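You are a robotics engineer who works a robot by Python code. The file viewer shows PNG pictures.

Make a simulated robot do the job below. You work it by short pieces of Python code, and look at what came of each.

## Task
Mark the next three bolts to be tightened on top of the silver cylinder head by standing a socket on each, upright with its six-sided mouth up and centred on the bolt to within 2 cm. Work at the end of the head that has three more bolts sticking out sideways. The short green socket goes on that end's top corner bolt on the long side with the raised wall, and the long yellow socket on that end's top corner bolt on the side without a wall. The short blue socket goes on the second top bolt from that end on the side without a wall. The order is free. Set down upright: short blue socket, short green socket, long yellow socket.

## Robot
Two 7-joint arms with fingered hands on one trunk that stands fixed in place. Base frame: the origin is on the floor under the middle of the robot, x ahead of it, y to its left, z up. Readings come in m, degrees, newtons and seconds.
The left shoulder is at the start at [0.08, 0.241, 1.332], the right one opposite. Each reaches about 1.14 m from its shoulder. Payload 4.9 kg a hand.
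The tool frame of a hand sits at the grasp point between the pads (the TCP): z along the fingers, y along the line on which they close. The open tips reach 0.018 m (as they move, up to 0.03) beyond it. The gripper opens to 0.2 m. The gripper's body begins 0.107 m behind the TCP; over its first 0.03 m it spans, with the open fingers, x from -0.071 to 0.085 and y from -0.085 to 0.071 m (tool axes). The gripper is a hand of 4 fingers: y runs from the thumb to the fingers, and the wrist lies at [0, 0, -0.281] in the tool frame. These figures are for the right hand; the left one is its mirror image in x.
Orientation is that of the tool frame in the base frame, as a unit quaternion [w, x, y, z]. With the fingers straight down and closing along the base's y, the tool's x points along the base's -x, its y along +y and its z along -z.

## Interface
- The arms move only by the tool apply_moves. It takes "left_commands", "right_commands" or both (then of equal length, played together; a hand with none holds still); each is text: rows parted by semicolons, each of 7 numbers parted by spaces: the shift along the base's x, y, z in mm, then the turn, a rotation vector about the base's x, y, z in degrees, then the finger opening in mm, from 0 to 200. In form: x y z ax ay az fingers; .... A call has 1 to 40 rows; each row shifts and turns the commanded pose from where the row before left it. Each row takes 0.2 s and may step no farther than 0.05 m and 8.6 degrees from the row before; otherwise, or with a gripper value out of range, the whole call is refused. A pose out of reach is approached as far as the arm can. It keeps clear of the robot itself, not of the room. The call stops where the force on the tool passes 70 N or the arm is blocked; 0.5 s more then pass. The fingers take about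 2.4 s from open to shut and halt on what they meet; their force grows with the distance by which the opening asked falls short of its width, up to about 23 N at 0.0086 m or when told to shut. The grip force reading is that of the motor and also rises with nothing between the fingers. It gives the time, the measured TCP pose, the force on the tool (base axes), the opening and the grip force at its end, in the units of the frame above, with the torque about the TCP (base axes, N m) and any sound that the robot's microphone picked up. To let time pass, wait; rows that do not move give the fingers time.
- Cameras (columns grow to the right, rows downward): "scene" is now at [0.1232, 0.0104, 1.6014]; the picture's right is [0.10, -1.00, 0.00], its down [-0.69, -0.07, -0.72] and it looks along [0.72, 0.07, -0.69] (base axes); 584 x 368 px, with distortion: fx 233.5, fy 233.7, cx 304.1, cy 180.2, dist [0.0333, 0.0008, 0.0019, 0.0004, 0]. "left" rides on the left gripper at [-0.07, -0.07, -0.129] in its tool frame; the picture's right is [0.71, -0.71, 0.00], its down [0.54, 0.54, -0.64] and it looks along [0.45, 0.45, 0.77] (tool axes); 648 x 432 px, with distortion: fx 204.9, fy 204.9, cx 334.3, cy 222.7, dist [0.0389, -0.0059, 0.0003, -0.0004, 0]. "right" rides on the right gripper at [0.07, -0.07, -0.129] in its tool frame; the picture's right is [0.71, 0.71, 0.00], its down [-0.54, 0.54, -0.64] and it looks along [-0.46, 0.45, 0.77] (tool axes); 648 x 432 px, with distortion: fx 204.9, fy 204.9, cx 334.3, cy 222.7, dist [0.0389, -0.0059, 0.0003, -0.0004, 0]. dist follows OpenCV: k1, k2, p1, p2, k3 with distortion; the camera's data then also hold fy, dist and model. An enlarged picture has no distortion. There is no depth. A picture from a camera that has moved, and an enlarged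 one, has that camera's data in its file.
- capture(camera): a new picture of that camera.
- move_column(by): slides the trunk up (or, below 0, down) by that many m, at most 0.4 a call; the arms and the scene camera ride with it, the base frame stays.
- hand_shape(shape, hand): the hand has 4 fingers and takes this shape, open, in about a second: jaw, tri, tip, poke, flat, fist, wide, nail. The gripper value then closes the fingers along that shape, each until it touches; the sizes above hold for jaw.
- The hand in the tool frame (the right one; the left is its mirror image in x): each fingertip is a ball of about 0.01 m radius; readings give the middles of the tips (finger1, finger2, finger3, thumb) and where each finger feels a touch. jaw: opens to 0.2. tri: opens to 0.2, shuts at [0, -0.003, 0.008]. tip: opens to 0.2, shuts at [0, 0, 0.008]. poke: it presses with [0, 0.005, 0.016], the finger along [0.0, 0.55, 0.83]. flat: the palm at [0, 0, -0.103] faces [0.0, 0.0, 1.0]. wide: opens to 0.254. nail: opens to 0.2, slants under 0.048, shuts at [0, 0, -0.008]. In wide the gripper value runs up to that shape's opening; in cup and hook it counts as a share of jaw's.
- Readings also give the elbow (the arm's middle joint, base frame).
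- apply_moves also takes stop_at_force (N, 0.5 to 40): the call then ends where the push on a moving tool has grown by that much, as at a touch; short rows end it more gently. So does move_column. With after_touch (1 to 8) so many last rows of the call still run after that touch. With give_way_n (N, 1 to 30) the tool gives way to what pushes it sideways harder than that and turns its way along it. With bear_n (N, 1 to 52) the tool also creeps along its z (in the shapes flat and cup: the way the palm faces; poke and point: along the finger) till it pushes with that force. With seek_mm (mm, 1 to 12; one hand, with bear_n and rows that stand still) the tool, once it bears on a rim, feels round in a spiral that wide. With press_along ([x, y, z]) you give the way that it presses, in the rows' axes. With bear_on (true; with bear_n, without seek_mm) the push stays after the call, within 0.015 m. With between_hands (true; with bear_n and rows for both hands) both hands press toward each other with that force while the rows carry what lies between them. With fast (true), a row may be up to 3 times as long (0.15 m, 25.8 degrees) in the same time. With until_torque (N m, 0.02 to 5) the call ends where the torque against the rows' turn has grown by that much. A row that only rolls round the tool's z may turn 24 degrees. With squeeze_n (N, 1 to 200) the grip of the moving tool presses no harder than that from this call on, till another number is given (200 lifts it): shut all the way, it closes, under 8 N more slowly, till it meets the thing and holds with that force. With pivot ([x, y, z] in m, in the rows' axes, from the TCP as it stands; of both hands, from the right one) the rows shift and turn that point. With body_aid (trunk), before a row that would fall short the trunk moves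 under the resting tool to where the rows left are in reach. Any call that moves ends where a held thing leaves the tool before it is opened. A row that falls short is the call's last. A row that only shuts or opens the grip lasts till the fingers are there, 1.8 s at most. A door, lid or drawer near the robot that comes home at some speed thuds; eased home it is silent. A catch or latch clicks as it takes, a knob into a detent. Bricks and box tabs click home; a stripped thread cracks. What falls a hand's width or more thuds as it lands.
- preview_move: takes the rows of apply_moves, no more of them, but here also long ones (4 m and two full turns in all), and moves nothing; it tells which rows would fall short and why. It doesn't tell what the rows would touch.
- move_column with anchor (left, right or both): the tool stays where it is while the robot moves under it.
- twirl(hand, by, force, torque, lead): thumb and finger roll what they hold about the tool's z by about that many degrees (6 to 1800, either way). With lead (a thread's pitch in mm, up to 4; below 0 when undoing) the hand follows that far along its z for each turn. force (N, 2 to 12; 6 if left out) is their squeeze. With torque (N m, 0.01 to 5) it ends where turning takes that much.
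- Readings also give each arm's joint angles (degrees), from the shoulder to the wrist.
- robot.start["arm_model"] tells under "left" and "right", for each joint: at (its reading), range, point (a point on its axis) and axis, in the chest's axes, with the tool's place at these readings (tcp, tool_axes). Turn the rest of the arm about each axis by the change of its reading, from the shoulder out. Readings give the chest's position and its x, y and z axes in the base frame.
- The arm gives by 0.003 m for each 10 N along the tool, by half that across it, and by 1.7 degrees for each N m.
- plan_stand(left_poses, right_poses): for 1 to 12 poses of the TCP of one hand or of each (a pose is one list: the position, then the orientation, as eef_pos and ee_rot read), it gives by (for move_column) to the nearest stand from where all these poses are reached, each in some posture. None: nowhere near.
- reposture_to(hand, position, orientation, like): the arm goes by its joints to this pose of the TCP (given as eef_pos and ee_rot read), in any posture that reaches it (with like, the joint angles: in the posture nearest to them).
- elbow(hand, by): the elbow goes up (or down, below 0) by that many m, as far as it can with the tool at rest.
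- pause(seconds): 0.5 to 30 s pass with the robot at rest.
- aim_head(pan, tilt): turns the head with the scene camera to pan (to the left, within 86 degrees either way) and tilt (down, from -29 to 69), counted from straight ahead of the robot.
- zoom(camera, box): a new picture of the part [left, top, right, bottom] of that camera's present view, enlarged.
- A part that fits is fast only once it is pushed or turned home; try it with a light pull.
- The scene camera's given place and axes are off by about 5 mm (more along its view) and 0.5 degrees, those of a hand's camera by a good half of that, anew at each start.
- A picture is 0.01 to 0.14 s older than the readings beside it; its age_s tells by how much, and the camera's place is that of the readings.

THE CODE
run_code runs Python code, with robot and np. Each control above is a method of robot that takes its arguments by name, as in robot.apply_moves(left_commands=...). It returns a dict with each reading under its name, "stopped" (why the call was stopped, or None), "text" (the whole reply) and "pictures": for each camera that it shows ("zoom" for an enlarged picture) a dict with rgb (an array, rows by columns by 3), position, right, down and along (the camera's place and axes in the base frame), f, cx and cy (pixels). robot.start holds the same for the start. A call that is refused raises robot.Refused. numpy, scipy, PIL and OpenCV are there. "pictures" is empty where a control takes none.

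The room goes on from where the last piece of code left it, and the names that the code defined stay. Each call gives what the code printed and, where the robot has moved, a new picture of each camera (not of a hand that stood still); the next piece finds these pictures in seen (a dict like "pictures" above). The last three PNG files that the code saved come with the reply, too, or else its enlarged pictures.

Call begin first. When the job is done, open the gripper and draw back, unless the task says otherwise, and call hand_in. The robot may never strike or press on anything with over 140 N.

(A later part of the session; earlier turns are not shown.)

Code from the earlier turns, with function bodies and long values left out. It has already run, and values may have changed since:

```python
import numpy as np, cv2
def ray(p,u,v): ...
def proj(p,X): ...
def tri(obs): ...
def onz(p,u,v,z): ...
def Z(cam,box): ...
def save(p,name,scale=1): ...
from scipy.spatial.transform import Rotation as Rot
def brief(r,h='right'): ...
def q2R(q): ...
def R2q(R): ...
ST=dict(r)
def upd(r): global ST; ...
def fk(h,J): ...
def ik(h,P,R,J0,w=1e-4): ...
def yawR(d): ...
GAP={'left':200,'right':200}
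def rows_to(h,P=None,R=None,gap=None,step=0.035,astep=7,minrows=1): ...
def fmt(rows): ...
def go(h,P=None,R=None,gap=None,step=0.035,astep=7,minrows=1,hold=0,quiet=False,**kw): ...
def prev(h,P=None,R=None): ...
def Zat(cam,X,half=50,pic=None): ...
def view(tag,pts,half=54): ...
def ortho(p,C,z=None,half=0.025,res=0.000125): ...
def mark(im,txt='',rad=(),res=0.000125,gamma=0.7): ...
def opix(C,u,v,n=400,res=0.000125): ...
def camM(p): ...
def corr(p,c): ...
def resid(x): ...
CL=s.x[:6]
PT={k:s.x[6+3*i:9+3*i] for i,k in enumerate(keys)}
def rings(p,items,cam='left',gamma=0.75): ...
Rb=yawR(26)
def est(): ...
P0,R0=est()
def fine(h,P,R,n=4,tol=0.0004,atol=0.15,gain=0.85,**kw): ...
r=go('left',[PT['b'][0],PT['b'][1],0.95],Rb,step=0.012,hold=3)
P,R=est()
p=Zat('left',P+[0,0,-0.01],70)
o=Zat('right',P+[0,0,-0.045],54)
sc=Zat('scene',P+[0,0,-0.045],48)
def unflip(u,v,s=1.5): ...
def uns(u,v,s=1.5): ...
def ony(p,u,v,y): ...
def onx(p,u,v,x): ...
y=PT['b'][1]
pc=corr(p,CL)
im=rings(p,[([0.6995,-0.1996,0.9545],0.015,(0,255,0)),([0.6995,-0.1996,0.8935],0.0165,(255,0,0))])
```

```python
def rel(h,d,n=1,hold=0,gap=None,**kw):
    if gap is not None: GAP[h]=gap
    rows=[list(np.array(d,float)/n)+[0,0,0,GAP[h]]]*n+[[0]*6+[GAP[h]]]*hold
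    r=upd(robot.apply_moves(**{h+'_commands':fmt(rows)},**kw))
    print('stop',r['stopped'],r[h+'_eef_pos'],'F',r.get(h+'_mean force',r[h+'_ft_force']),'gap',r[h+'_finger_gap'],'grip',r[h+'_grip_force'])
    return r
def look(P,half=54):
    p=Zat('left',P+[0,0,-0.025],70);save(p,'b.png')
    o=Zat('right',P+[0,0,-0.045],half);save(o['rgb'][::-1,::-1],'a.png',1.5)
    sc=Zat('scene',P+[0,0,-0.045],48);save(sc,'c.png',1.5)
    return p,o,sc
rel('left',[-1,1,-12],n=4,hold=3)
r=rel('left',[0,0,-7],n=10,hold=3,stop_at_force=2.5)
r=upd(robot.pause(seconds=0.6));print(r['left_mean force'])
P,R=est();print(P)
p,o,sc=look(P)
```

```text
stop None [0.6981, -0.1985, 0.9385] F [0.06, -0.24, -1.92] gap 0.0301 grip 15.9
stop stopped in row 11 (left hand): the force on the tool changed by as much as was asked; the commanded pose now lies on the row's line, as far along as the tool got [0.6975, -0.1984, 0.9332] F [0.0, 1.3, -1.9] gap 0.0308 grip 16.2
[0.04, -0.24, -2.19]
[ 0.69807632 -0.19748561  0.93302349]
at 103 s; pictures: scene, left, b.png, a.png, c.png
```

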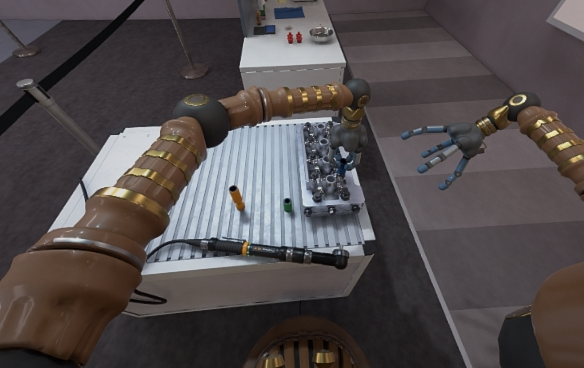

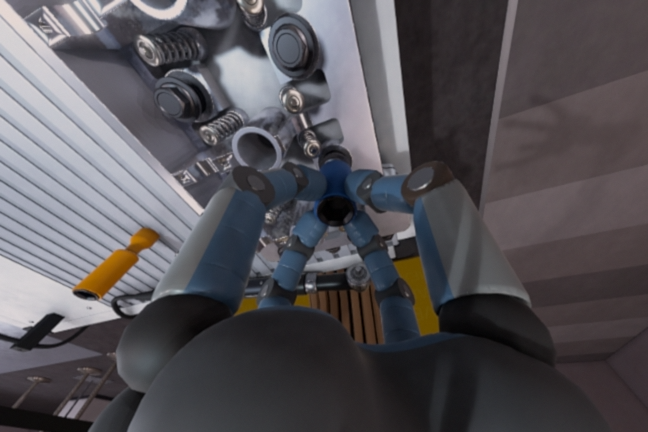

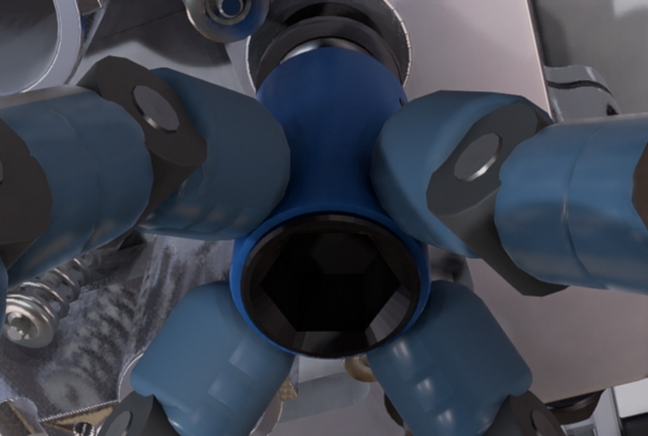

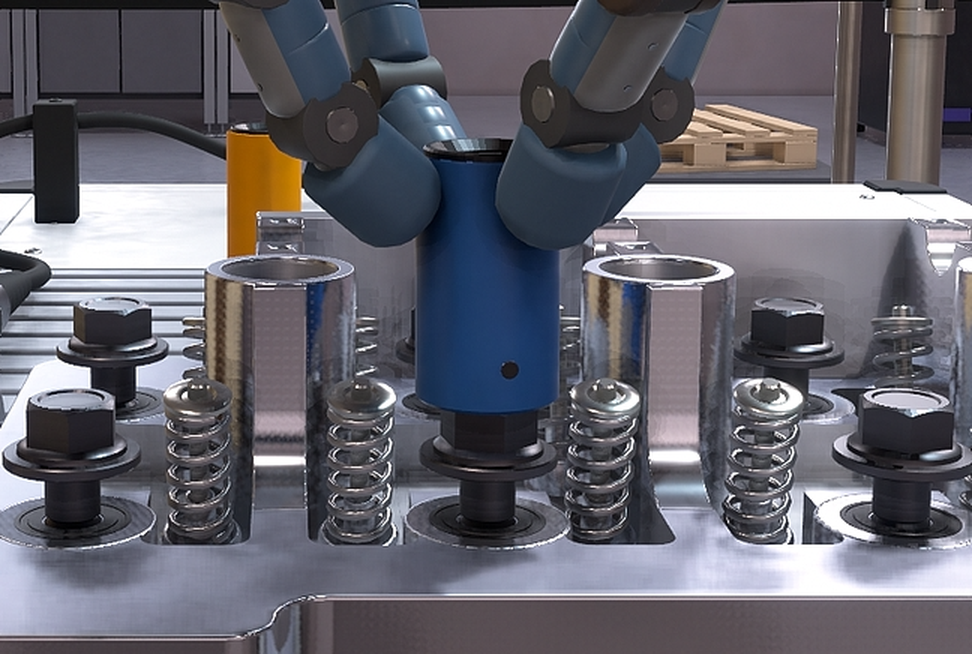

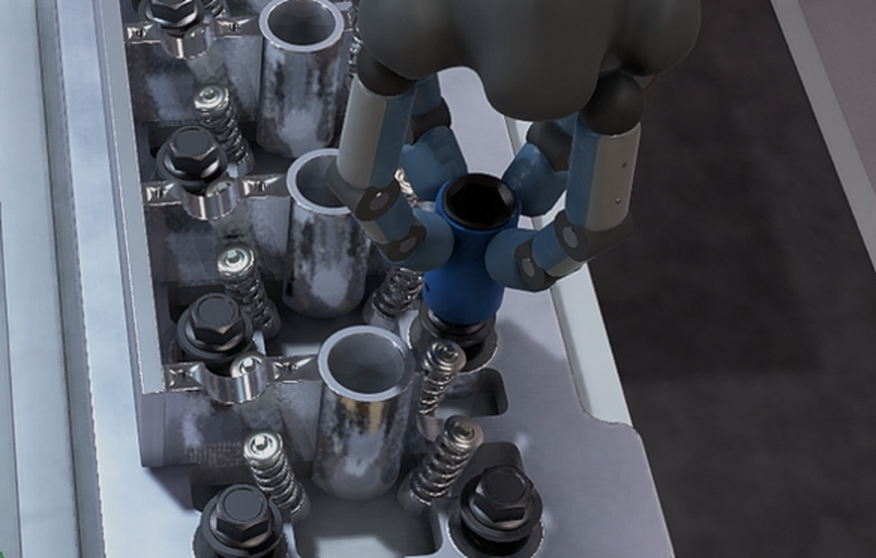

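```python
def seat(w):
    for i in range(5):
        r=rel('left',[0,0,-0.4],n=1,hold=6)
        if r.get('left_mean force',r['left_ft_force'])[2]>-0.3*w: break
seat(1.9)
r=rel('left',[0,0,0],hold=4,gap=0,squeeze_n=4)
r=rel('left',[0,0,0],hold=3,gap=38)
r=rel('left',[0,0,0],hold=4,gap=62)
P,R=est();print(P)
p,o,sc=look(P)
```

```text
stop None [0.697, -0.1985, 0.9329] F [0.31, -0.15, -0.44] gap 0.0308 grip 16.0
stop None [0.6972, -0.1986, 0.9331] F [-0.05, -0.18, 0.66] gap 0.0311 grip 4.3
stop None [0.6971, -0.1984, 0.9329] F [0.12, -0.13, 0.56] gap 0.0383 grip 0.0
stop None [0.6971, -0.1984, 0.9329] F [-0.23, 0.03, -0.25] gap 0.0619 grip 0.0
[ 0.69769297 -0.19749653  0.93260876]
at 109 s; pictures: scene, left, b.png, a.png, c.png
```

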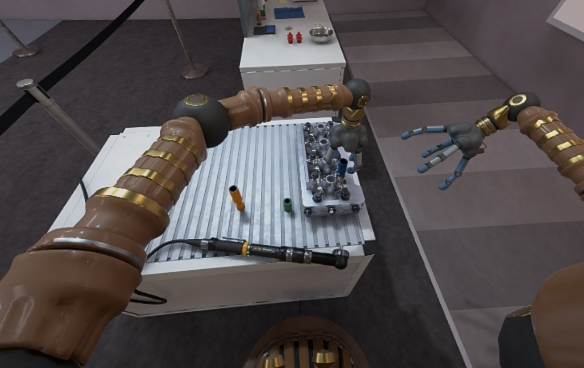

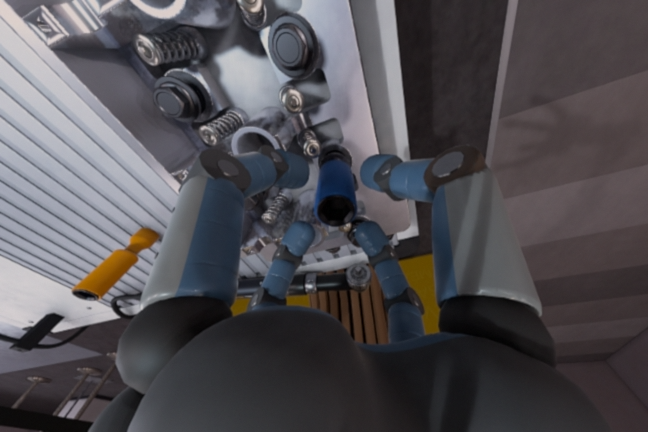

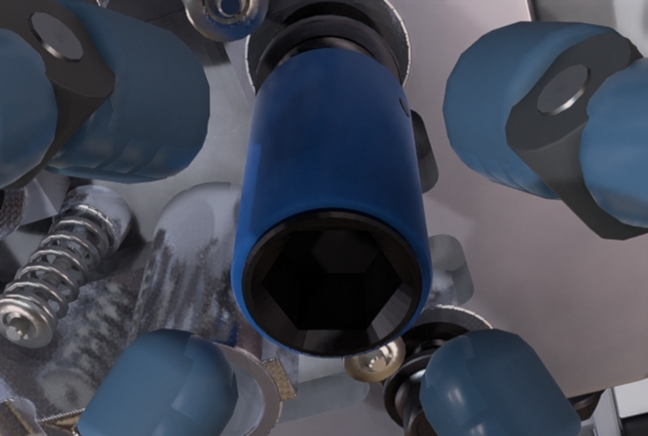

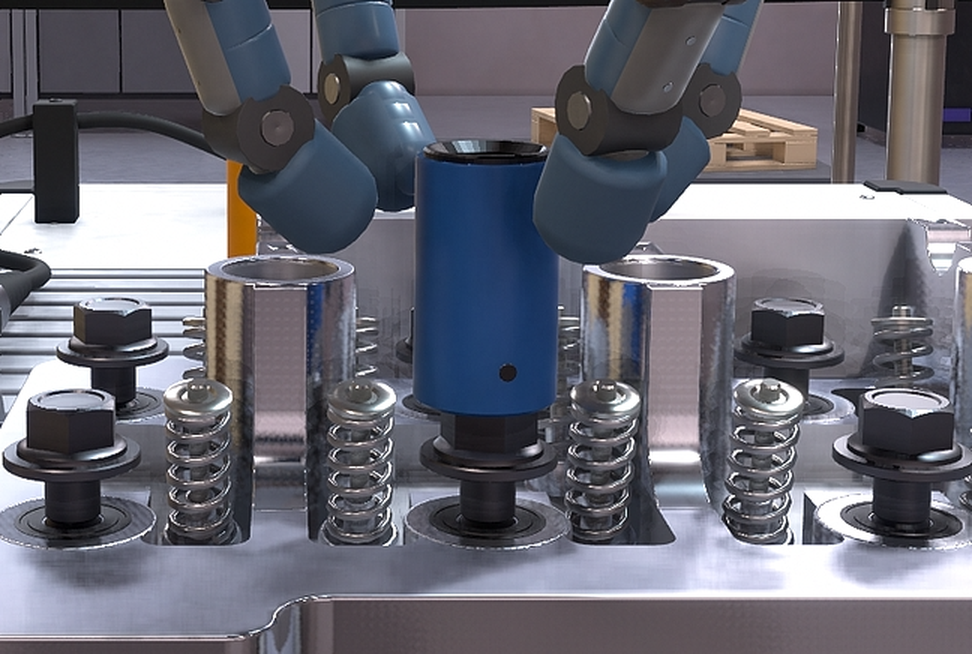

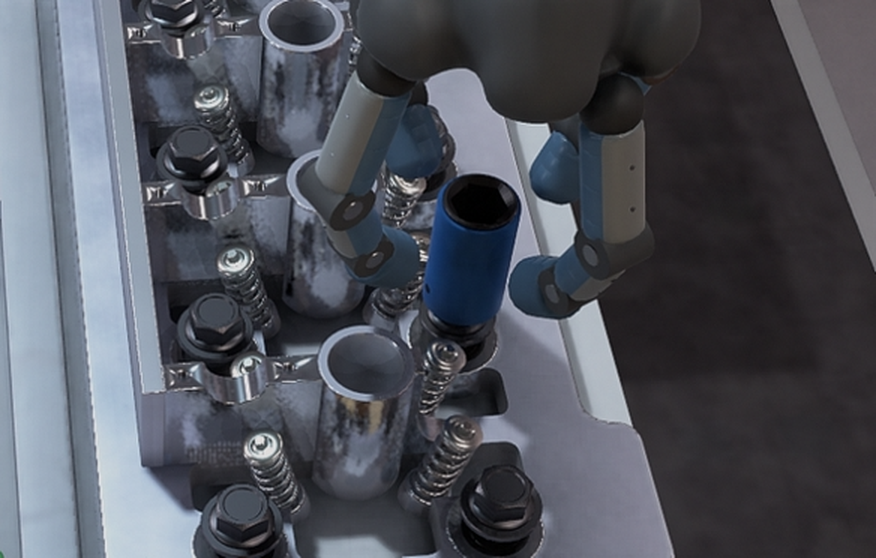

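```python
o_b=o
rel('left',[0,0,30],n=5)
rel('left',[0,0,50],n=3,hold=2)
est()
Rg=yawR(45)
r=go('left',[PT['G'][0],PT['G'][1],1.01],Rg,hold=2)
est()
r=go('left',[PT['G'][0],PT['G'][1],0.95],Rg,hold=3)
P,R=est()
pw=Zat('left',[0.64,-0.05,0.87],130);save(pw,'a.png',1.5)
sw=Zat('scene',[0.64,-0.05,0.85],48);save(sw,'b.png',1.5)
```

```text
stop None [0.6977, -0.1992, 0.9618] F [0.9, -0.7, -0.6] gap 0.0619 grip 0.0
stop None [0.698, -0.1996, 1.0114] F [-0.01, 0.13, 0.5] gap 0.0619 grip 0.1
stop None | pos [0.6147, 0.0222, 1.0113] rot [0.0, -0.38, 0.925, 0.001] F [0.8, 0.2, -0.1] gap 0.062 grip 0.1 J [28.9, 88.9, -93.9, 107.9, -92.4, 86.6, 33.8] elbow [0.4926, 0.4182, 1.3207]
stop None | pos [0.616, 0.0256, 0.9504] rot [-0.001, -0.384, 0.923, 0.001] F [-0.8, 0.0, 0.6] gap 0.062 grip 0.0 J [28.7, 85.4, -98.6, 106.5, -97.1, 83.1, 33.8] elbow [0.4884, 0.419, 1.2877]
at 115 s; pictures: scene, left, a.png, b.png
```

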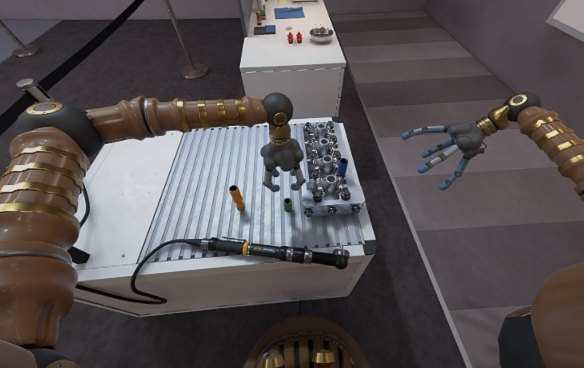

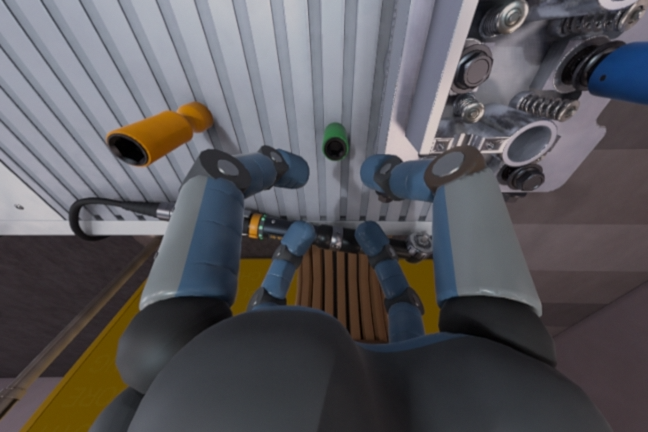

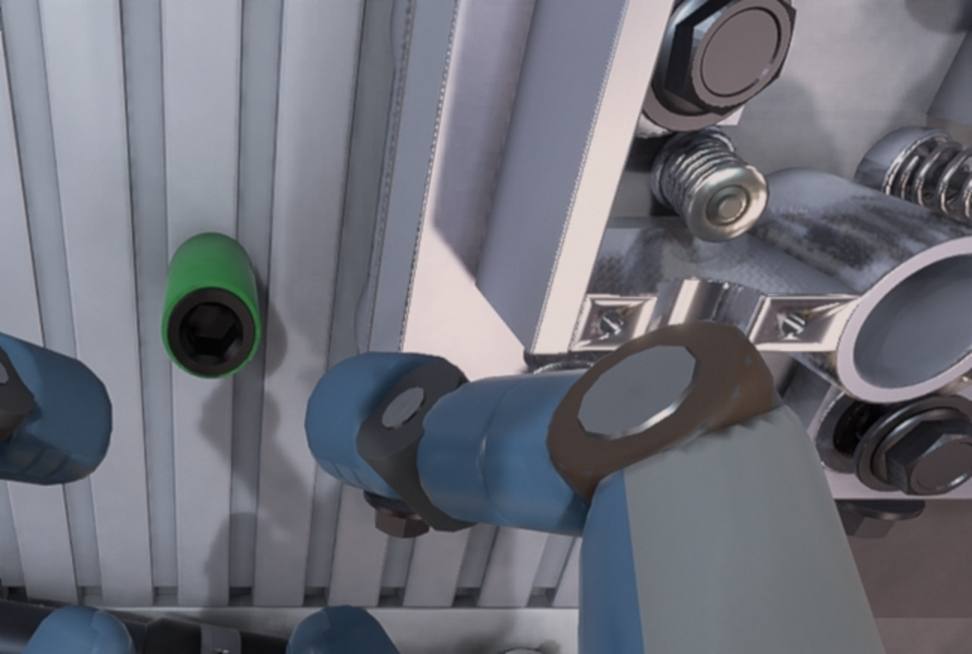

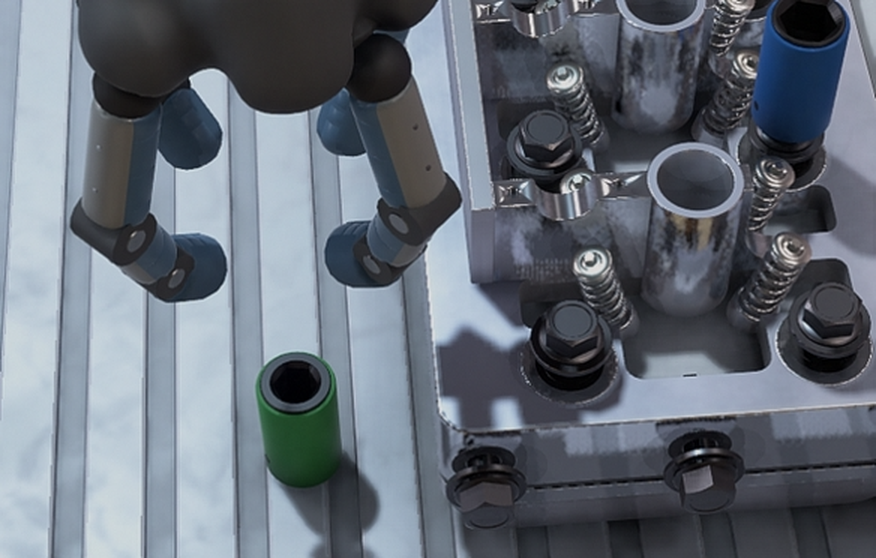

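```python
pwc=corr(pw,CL)
print('green top',tri([(pwc,*uns(211,330)),(sw,*uns(295,381))]))
print('wall corner',tri([(pwc,*uns(535,352)),(sw,*uns(471,209))]))
print('wall foot',tri([(pwc,*uns(474,282)),(sw,*uns(470,281))]))
print('tube',tri([(pwc,*uns(935,320)),(sw,*uns(696,180))]))
print('wall corner on z=.89,.90',onz(pwc,*uns(535,352),0.89),onz(pwc,*uns(535,352),0.90))
print('deck edge',onz(pwc,*uns(403,340),0.84))
print('side: wall top',ony(o_b,*unflip(800,219),-0.065),'cradle top',ony(o_b,*unflip(280,213),-0.075),'tube top',ony(o_b,*unflip(280,268),-0.146),'spring',ony(o_b,*unflip(198,385),-0.188))
```

```text
green top (array([0.6183, 0.0205, 0.8125]), [0.0055, 0.0055])
wall corner (array([ 0.6424, -0.0582,  0.8914]), [0.0052, 0.0052])
wall foot (array([ 0.643 , -0.0573,  0.8397]), [0.0061, 0.0061])
tube (array([ 0.6496, -0.1538,  0.8885]), [0.0054, 0.0054])
wall corner on z=.89,.90 [ 0.641  -0.0534  0.89  ] [ 0.6449 -0.0493  0.9   ]
deck edge [ 0.625 -0.033  0.84 ]
side: wall top [ 0.811  -0.065   0.8923] cradle top [ 0.6472 -0.075   0.8966] tube top [ 0.6475 -0.146   0.8932] spring [ 0.627  -0.188   0.8718]
at 115 s; pictures: none, as the robot has not moved
```

```python
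rel('left',[0,0,0],hold=4,gap=44)
P,R=est();print(P)
o=Zat('right',P+[0,0,0.04],54)
def side_grid(o,P,y):
    im=(255*(o['rgb']/255.)**0.7).astype(np.uint8)[::-1,::-1].copy();im=cv2.resize(im,None,fx=2,fy=2,interpolation=cv2.INTER_CUBIC)
    def f(X):
        u,v=proj(o,X);return (int(round((647.5-u)*2)),int(round((435.5-v)*2)))
    for dx in np.arange(-0.08,0.081,0.01):
        cv2.line(im,f([P[0]+dx,y,P[2]-0.02]),f([P[0]+dx,y,P[2]+0.12]),(0,255,0) if abs(dx)>1e-6 else (255,0,0),1)
        cv2.putText(im,'%d'%round(dx*1000),f([P[0]+dx-0.002,y,P[2]-0.026]),cv2.FONT_HERSHEY_SIMPLEX,0.4,(255,255,0),1)
    for dz in np.arange(-0.02,0.121,0.01):
        cv2.line(im,f([P[0]-0.08,y,P[2]+dz]),f([P[0]+0.08,y,P[2]+dz]),(0,255,0) if abs(dz)>1e-6 else (255,0,0),1)
        cv2.putText(im,'%d'%round(dz*1000),f([P[0]+0.083,y,P[2]+dz]),cv2.FONT_HERSHEY_SIMPLEX,0.4,(255,255,0),1)
    return im
save(side_grid(o,P,P[1]-0.042),'a.png')
```

```text
stop None [0.6161, 0.0256, 0.9505] F [-0.07, -0.08, -0.15] gap 0.0439 grip 0.0
[0.61642694 0.02578084 0.95100067]
at 116 s; pictures: scene, left, a.png
```

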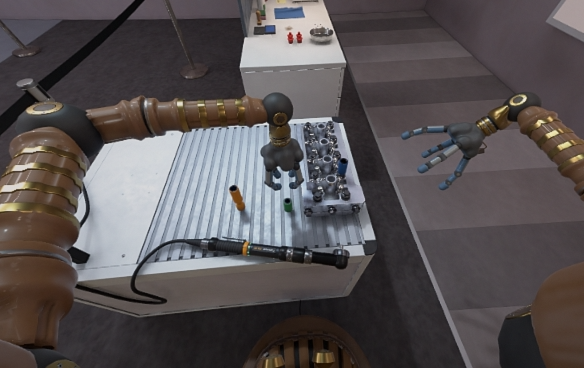

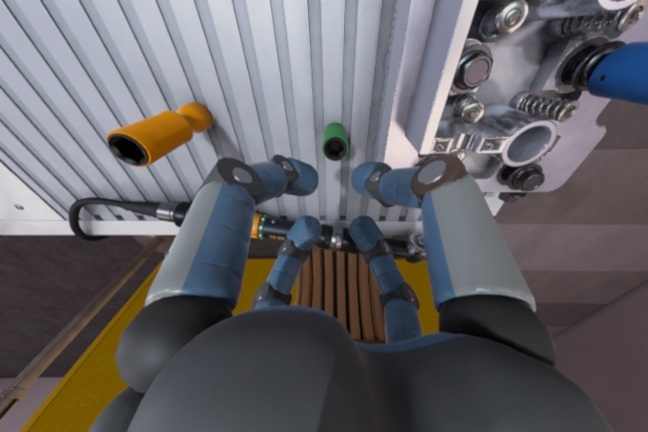

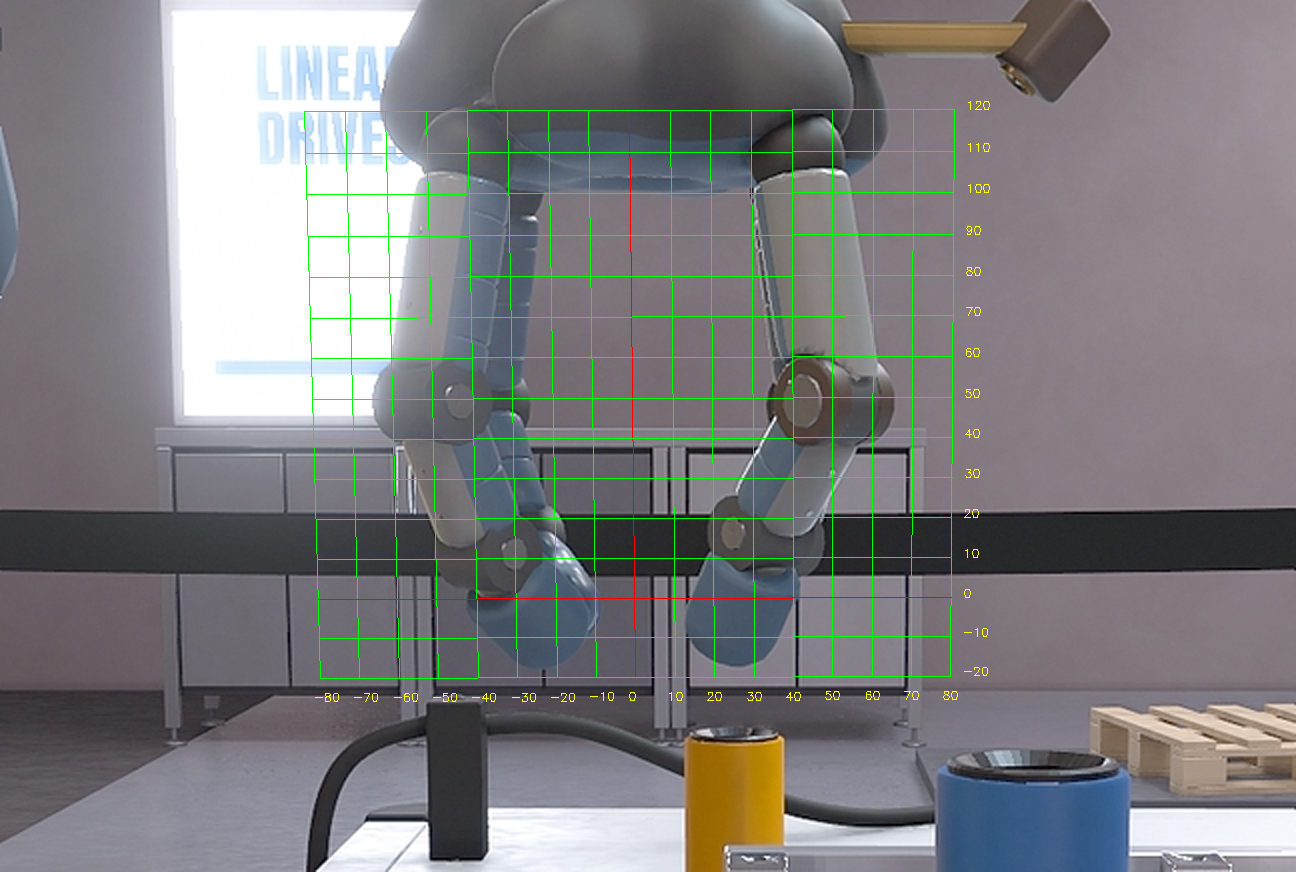

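```python
Pg=np.array([0.6162,0.0246,0.835])
est();r=go('left',Pg,Rg,step=0.012,hold=3,stop_at_force=4)
fine('left',Pg,Rg)
P,R=est()
p=Zat('left',PT['G'],70);save(p,'b.png')
save(np.hstack([mark(ortho(corr(p,CL),[P[0],P[1],z]),'G %.3f'%z,rad=[0.015,0.011]) for z in (0.8085,0.8105)]),'a.png')
save(Zat('scene',[0.62,-0.0,0.84],48),'c.png',1.5)
```

```text
stop None | pos [0.6161, 0.0243, 0.8351] rot [0.003, -0.384, 0.923, 0.001] F [0.6, 0.4, -0.6] gap 0.0439 grip 0.1 J [27.3, 78.2, -107.0, 101.3, -105.8, 76.0, 33.0] elbow [0.4863, 0.4072, 1.2298]
stop None | pos [0.6162, 0.025, 0.8343] rot [0.0032, -0.3813, 0.9244, 0.0016] F [-0.3, 0.2, -0.3] gap 0.0439 grip 0.1 J [27.2, 78.2, -107.1, 101.1, -105.8, 75.9, 32.5] elbow [0.4848, 0.4076, 1.2314]
at 126 s; pictures: scene, left, b.png, a.png, c.png
```

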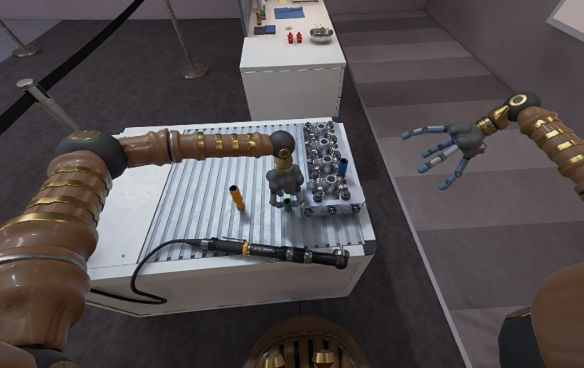

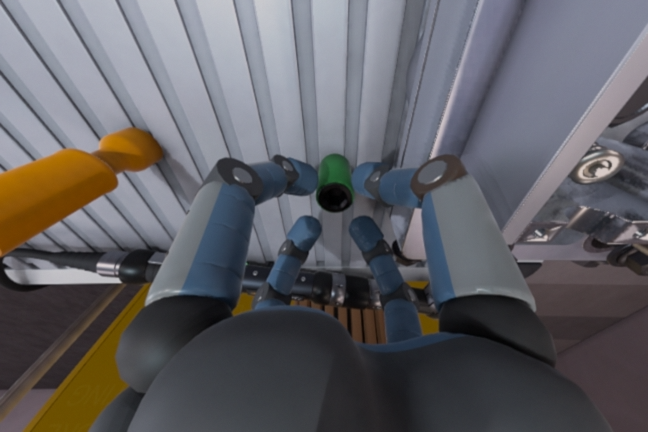

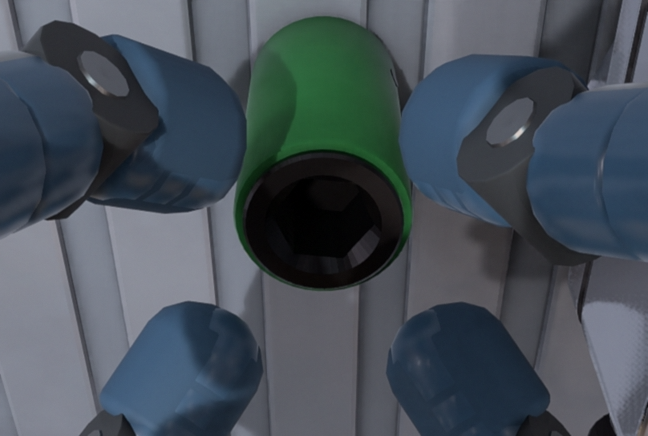

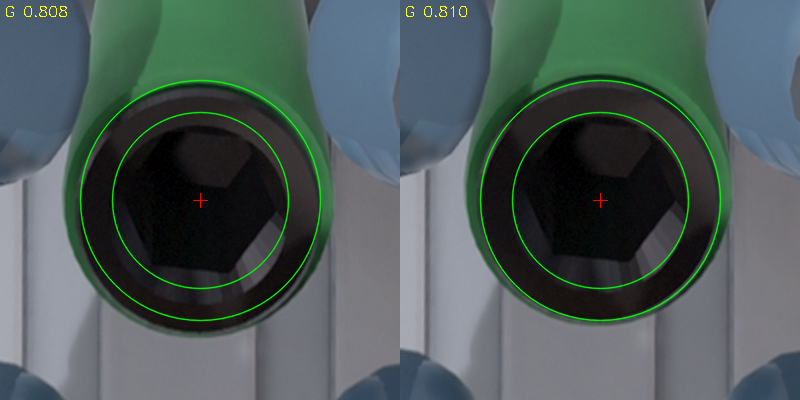

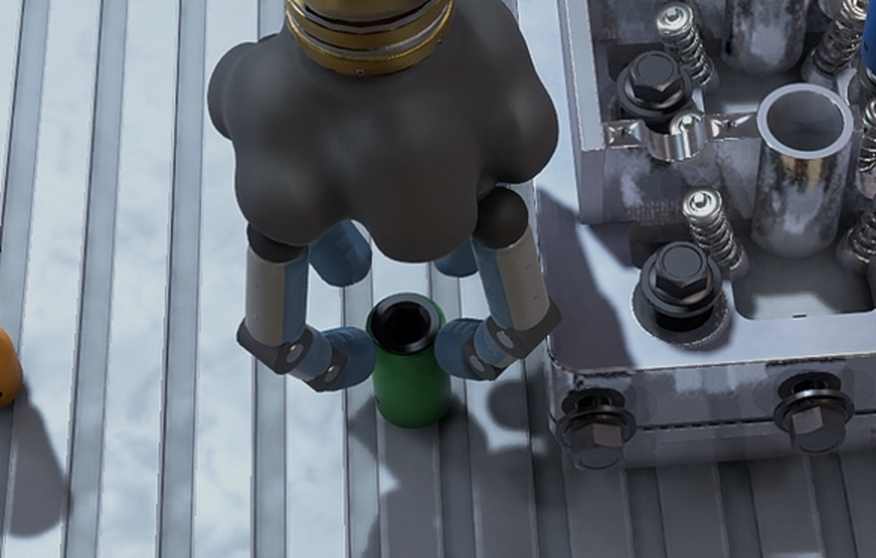

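```python
r=rel('left',[-0.3,0,-29],n=14,hold=4,stop_at_force=3)
print(r.get('left_touch'))
P,R=est();print(P)
if not r['stopped']:
    r=rel('left',[0,0,0],hold=6,gap=0,squeeze_n=6)
    print(r.get('left_touch'),r['left_fingertips'])
p=Zat('left',P+[0,0,-0.01],70);save(p,'b.png');pg0=p
save(Zat('scene',[0.62,-0.0,0.84],48),'c.png',1.5)
```

```text
stop None [0.6159, 0.0228, 0.8038] F [0.04, 0.13, -0.16] gap 0.0439 grip 0.1
None
[0.61577006 0.02287021 0.80528138]
stop None [0.6159, 0.0228, 0.8034] F [-0.16, -0.03, 0.35] gap 0.0293 grip 6.2
[[-0.0165, 0.0002, 0.0074], [-0.0004, 0.0179, 0.0081], [0.018, 0.0008, 0.0086], [0.0, -0.0158, 0.0074]] [[-0.0252, 0.0, 0.008], [0.0, 0.0259, 0.0081], [0.0246, -0.0003, 0.0084], [0.0007, -0.0241, 0.0079]]
at 133 s; pictures: scene, left, b.png, c.png
```

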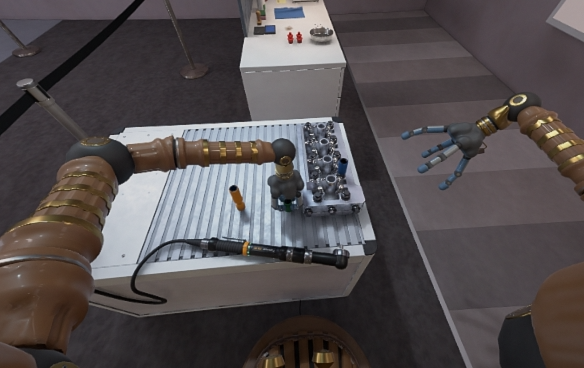

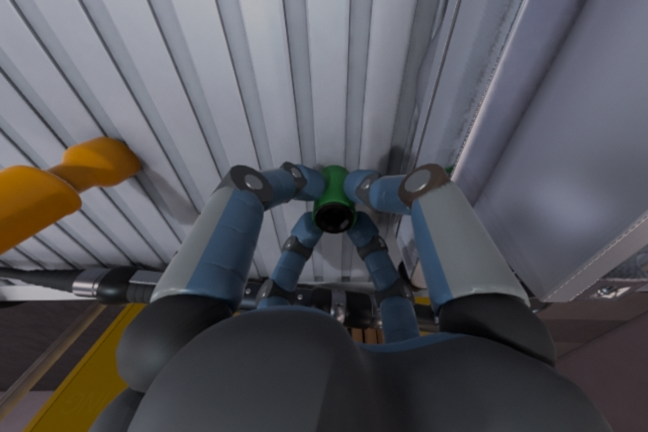

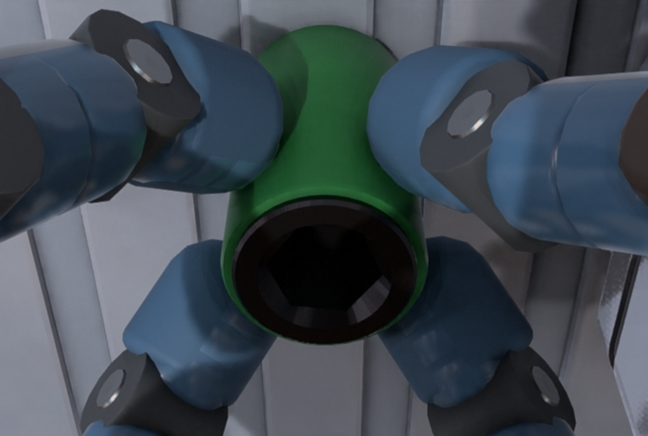

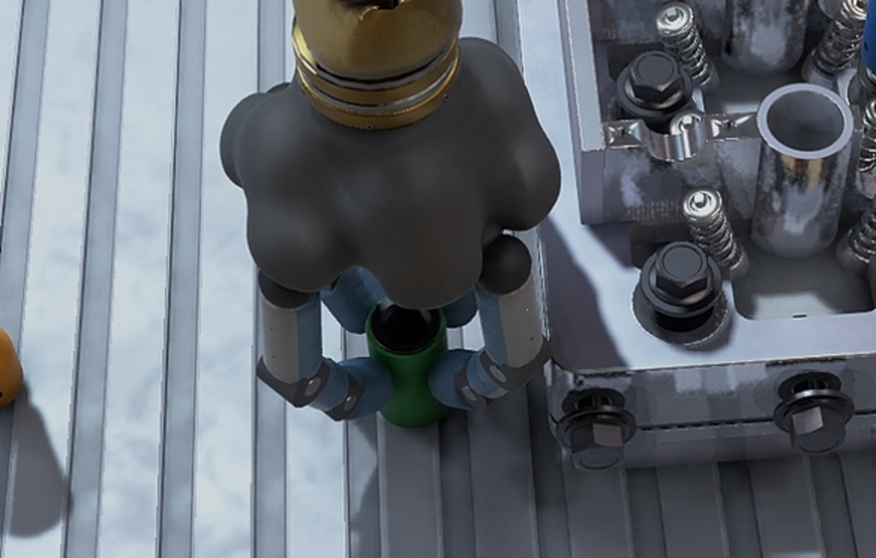

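```python
r=rel('left',[0,0,0],hold=2,gap=0,squeeze_n=9)
r=rel('left',[0,2,12],n=4,hold=4)
P,R=est();print(P)
p=Zat('left',P+[0,0,-0.01],70);save(p,'b.png');pg1=p
```

```text
stop None [0.616, 0.0228, 0.8033] F [-0.21, -0.02, 0.27] gap 0.0301 grip 9.1
stop None [0.6171, 0.0247, 0.815] F [0.33, -0.14, -1.56] gap 0.0301 grip 8.8
[0.61565157 0.0256751  0.81624779]
at 135 s; pictures: scene, left, b.png
```

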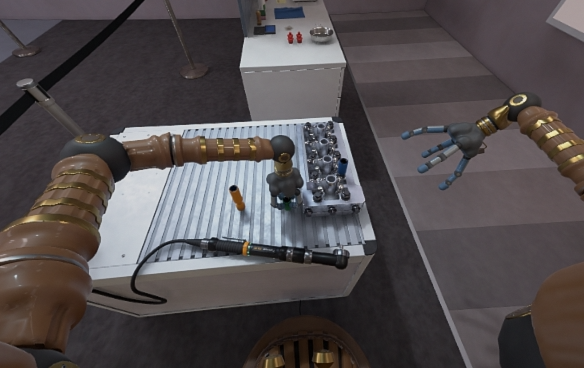

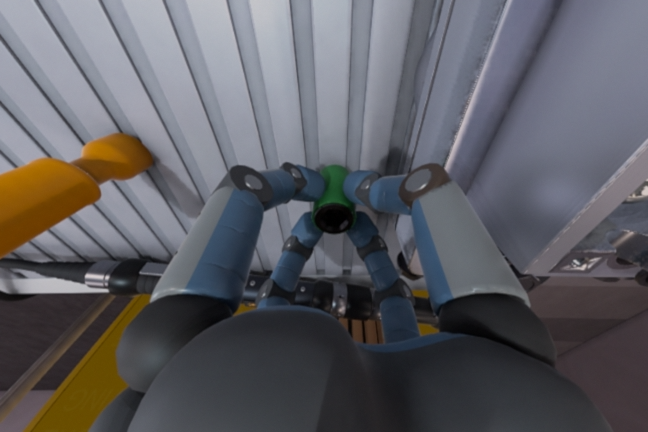

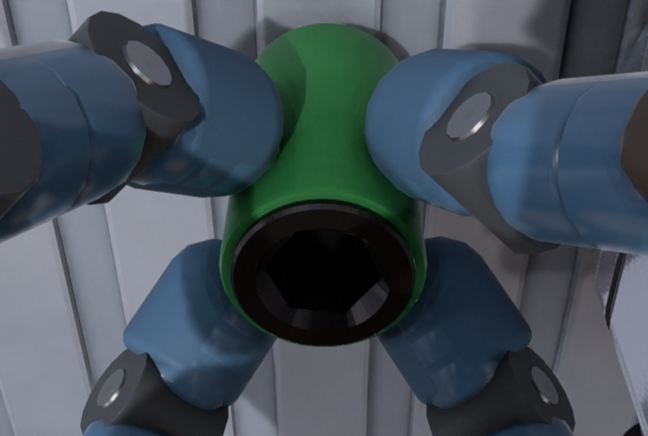

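```python
r=rel('left',[0,4,164],n=9,hold=1)
est()
r=go('left',[PT['g'][0],PT['g'][1],0.98],Rg,step=0.02,hold=2)
est()
r=go('left',[PT['g'][0],PT['g'][1],0.942],Rg,step=0.01,hold=3)
fine('left',[PT['g'][0],PT['g'][1],0.942],Rg,n=2)
P,R=est()
p,o,sc=look(P)
```

```text
stop None [0.6179, 0.03, 0.9814] F [0.2, -1.1, -0.5] gap 0.0301 grip 9.5
stop None | pos [0.5984, -0.092, 0.9791] rot [0.0, -0.383, 0.924, 0.0] F [0.0, -0.4, -2.2] gap 0.0289 grip 9.0 J [15.2, 86.1, -95.3, 100.7, -95.2, 85.2, 40.8] elbow [0.5205, 0.3168, 1.2995]
stop None | pos [0.597, -0.0909, 0.9411] rot [0.0, -0.383, 0.924, 0.0] F [0.7, -0.3, -0.7] gap 0.0286 grip 9.4 J [15.1, 83.9, -97.9, 99.9, -97.8, 83.0, 40.6] elbow [0.5192, 0.3183, 1.2811]
stop None | pos [0.5978, -0.0931, 0.9418] rot [-0.0006, -0.3821, 0.9241, -0.0011] F [0.7, 0.4, -1.1] gap 0.0289 grip 9.2 J [14.9, 83.8, -97.9, 99.6, -97.7, 83.0, 40.5] elbow [0.5194, 0.3169, 1.2785]
at 143 s; pictures: scene, left, b.png, a.png, c.png
```

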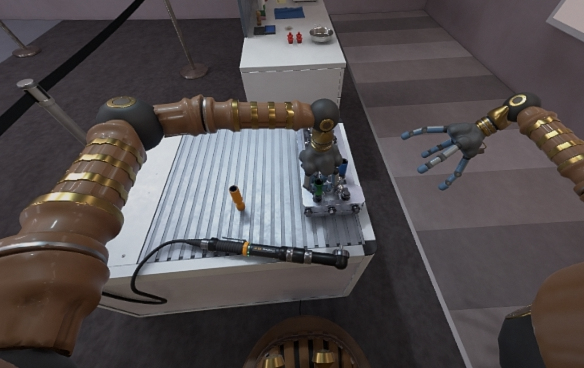

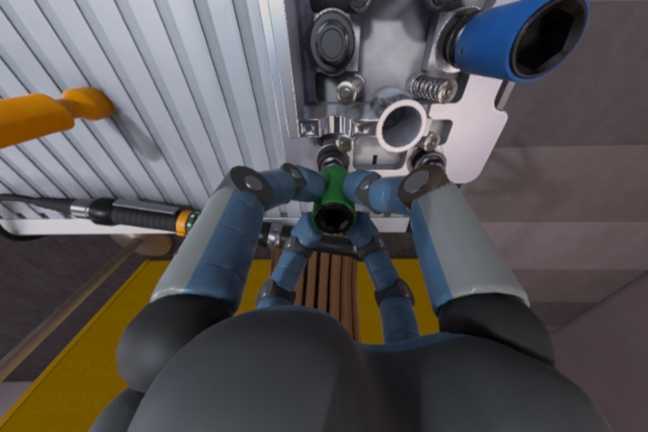

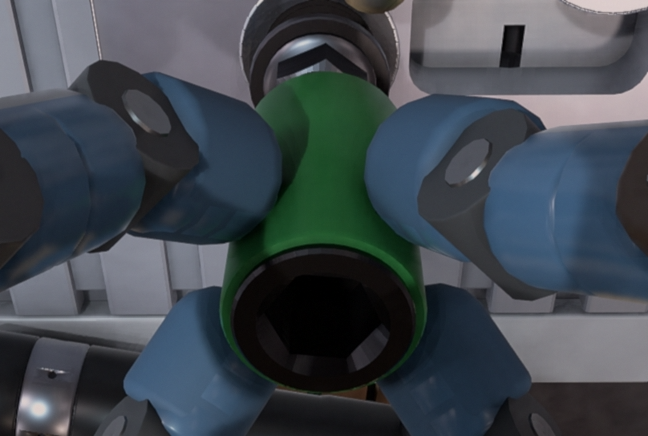

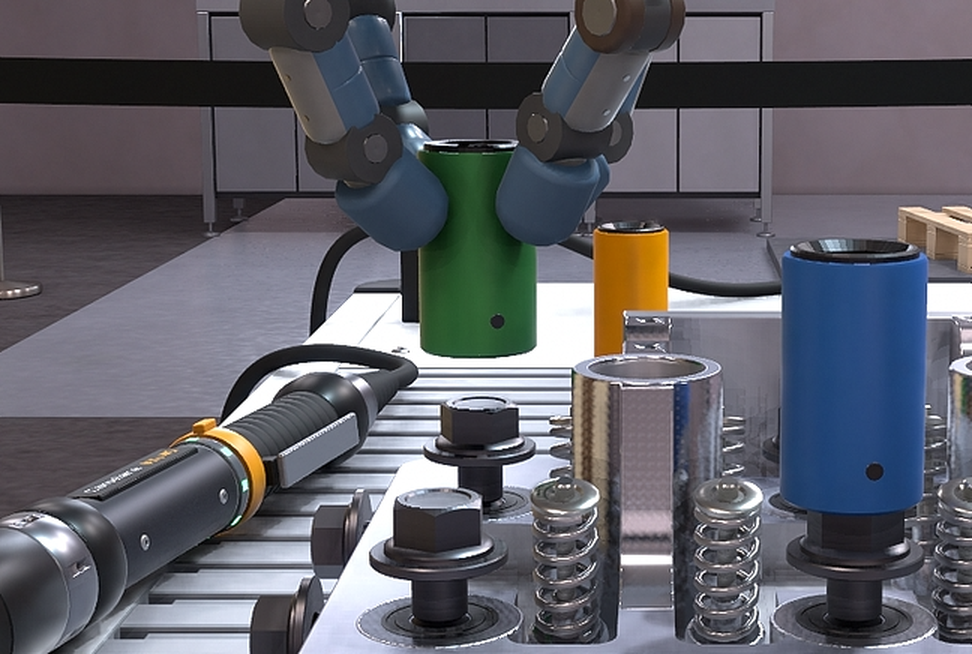

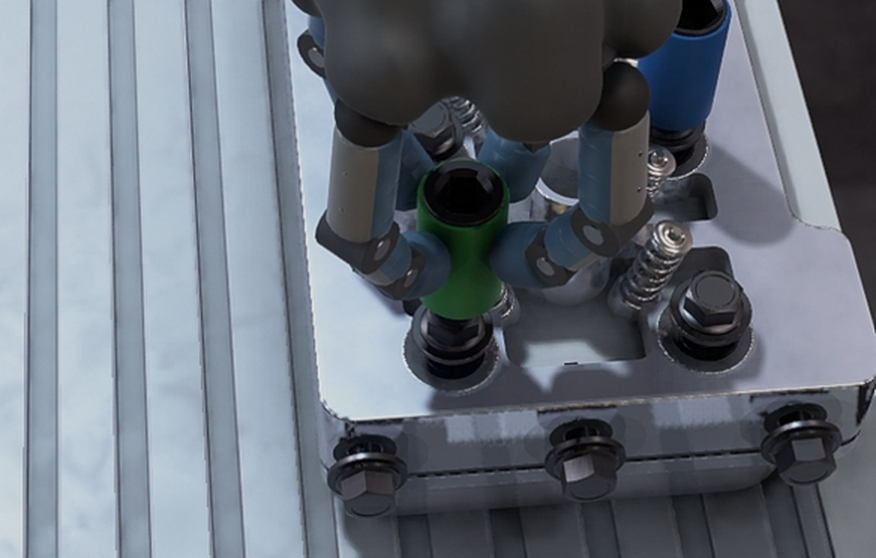

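```python
rel('left',[0.2,0.9,-11],n=4,hold=3)
r=rel('left',[0,0,-7],n=10,hold=3,stop_at_force=2.5)
r=upd(robot.pause(seconds=0.6));print(r['left_mean force'])
P,R=est();print(P)
p,o,sc=look(P)
```

```text
stop None [0.6002, -0.0906, 0.931] F [-0.15, -0.05, -2.0] gap 0.0289 grip 9.1
stop stopped in row 12 (left hand): the force on the tool changed by as much as was asked; the commanded pose now lies on the row's line, as far along as the tool got [0.6013, -0.0921, 0.9249] F [0.04, 0.15, 1.63] gap 0.0288 grip 9.2
[-0.56, -0.26, -0.07]
[ 0.60035663 -0.09028223  0.92507111]
at 148 s; pictures: scene, left, b.png, a.png, c.png
```

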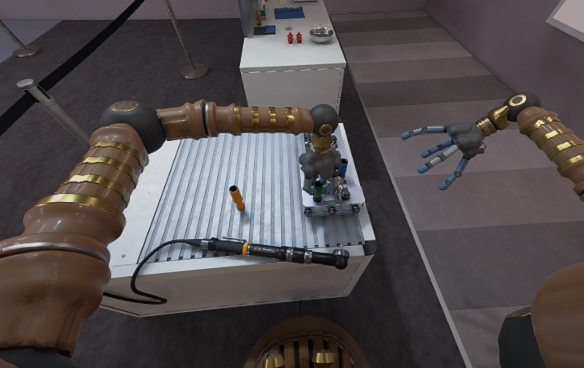

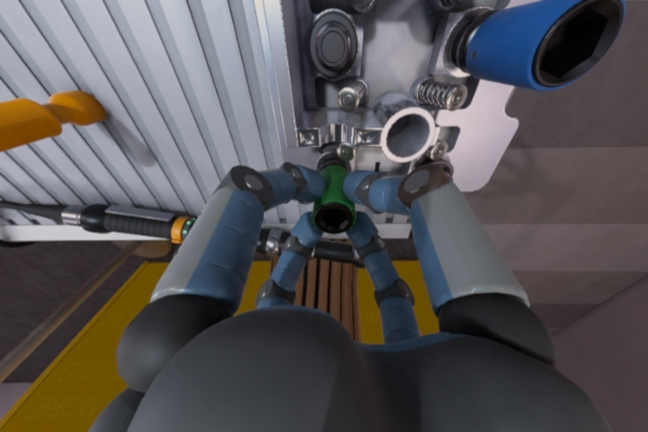

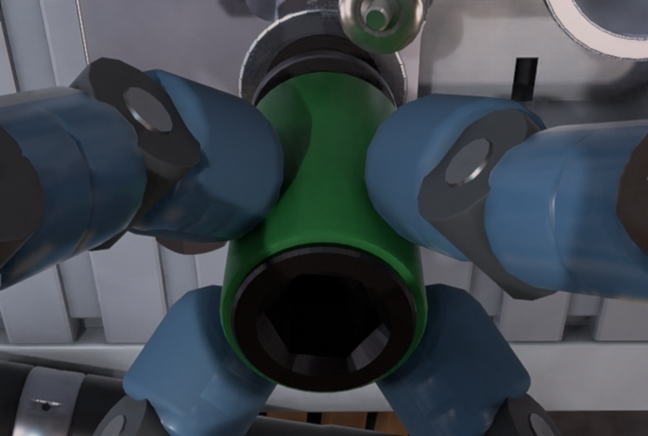

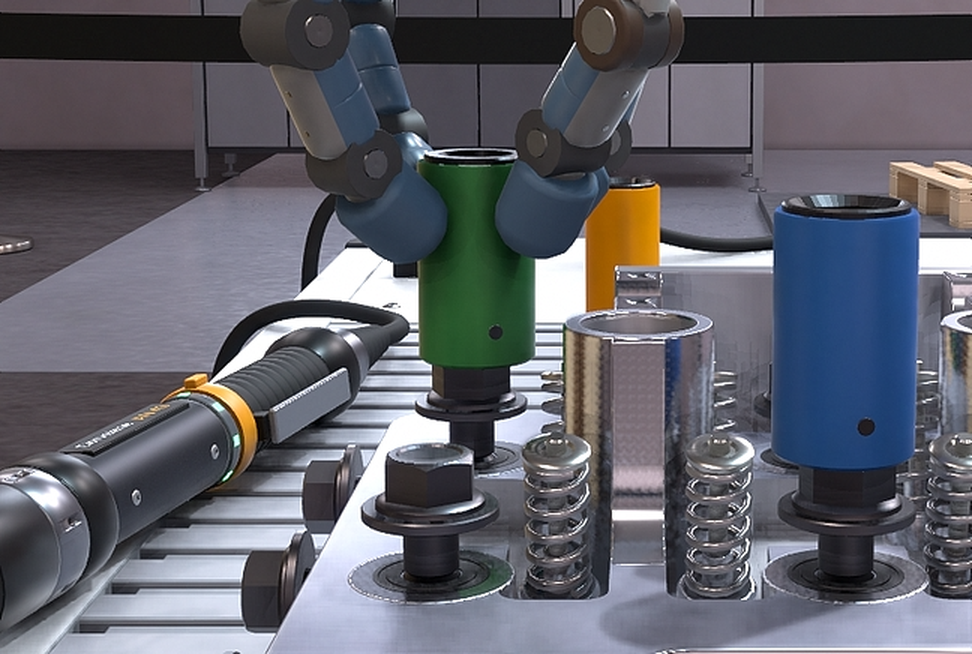

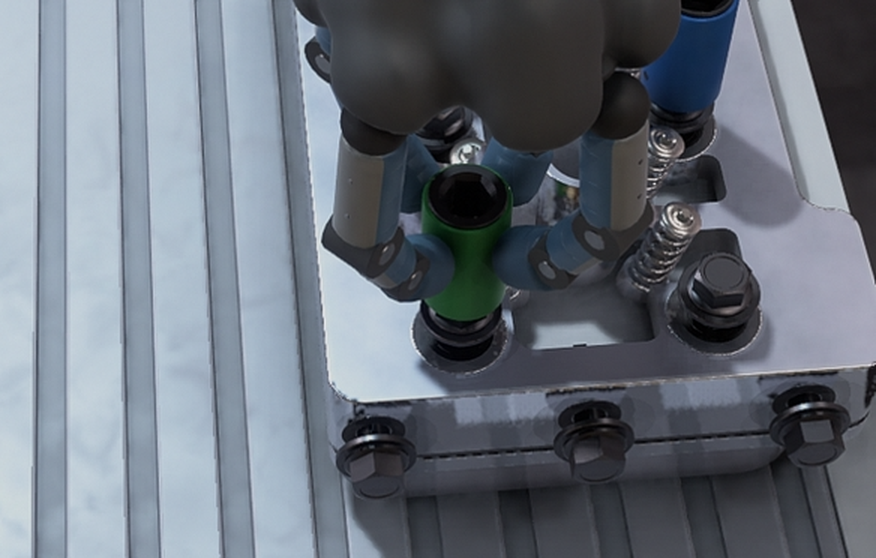

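```python
rel('left',[0,0,2],n=2,hold=1)
rel('left',[-2,0,0],n=2,hold=2)
r=rel('left',[0,0,-2.2],n=4,hold=5)
P,R=est();print(P)
p,o,sc=look(P)
```

```text
stop None [0.6002, -0.0923, 0.9266] F [-0.5, 0.5, -2.2] gap 0.0288 grip 8.9
stop None [0.5979, -0.0926, 0.9281] F [0.48, 0.09, -1.97] gap 0.0288 grip 8.7
stop None [0.5992, -0.0923, 0.926] F [0.41, -0.06, -0.87] gap 0.0289 grip 9.3
[ 0.59772105 -0.09215458  0.92532193]
at 152 s; pictures: scene, b.png, a.png, c.png
```

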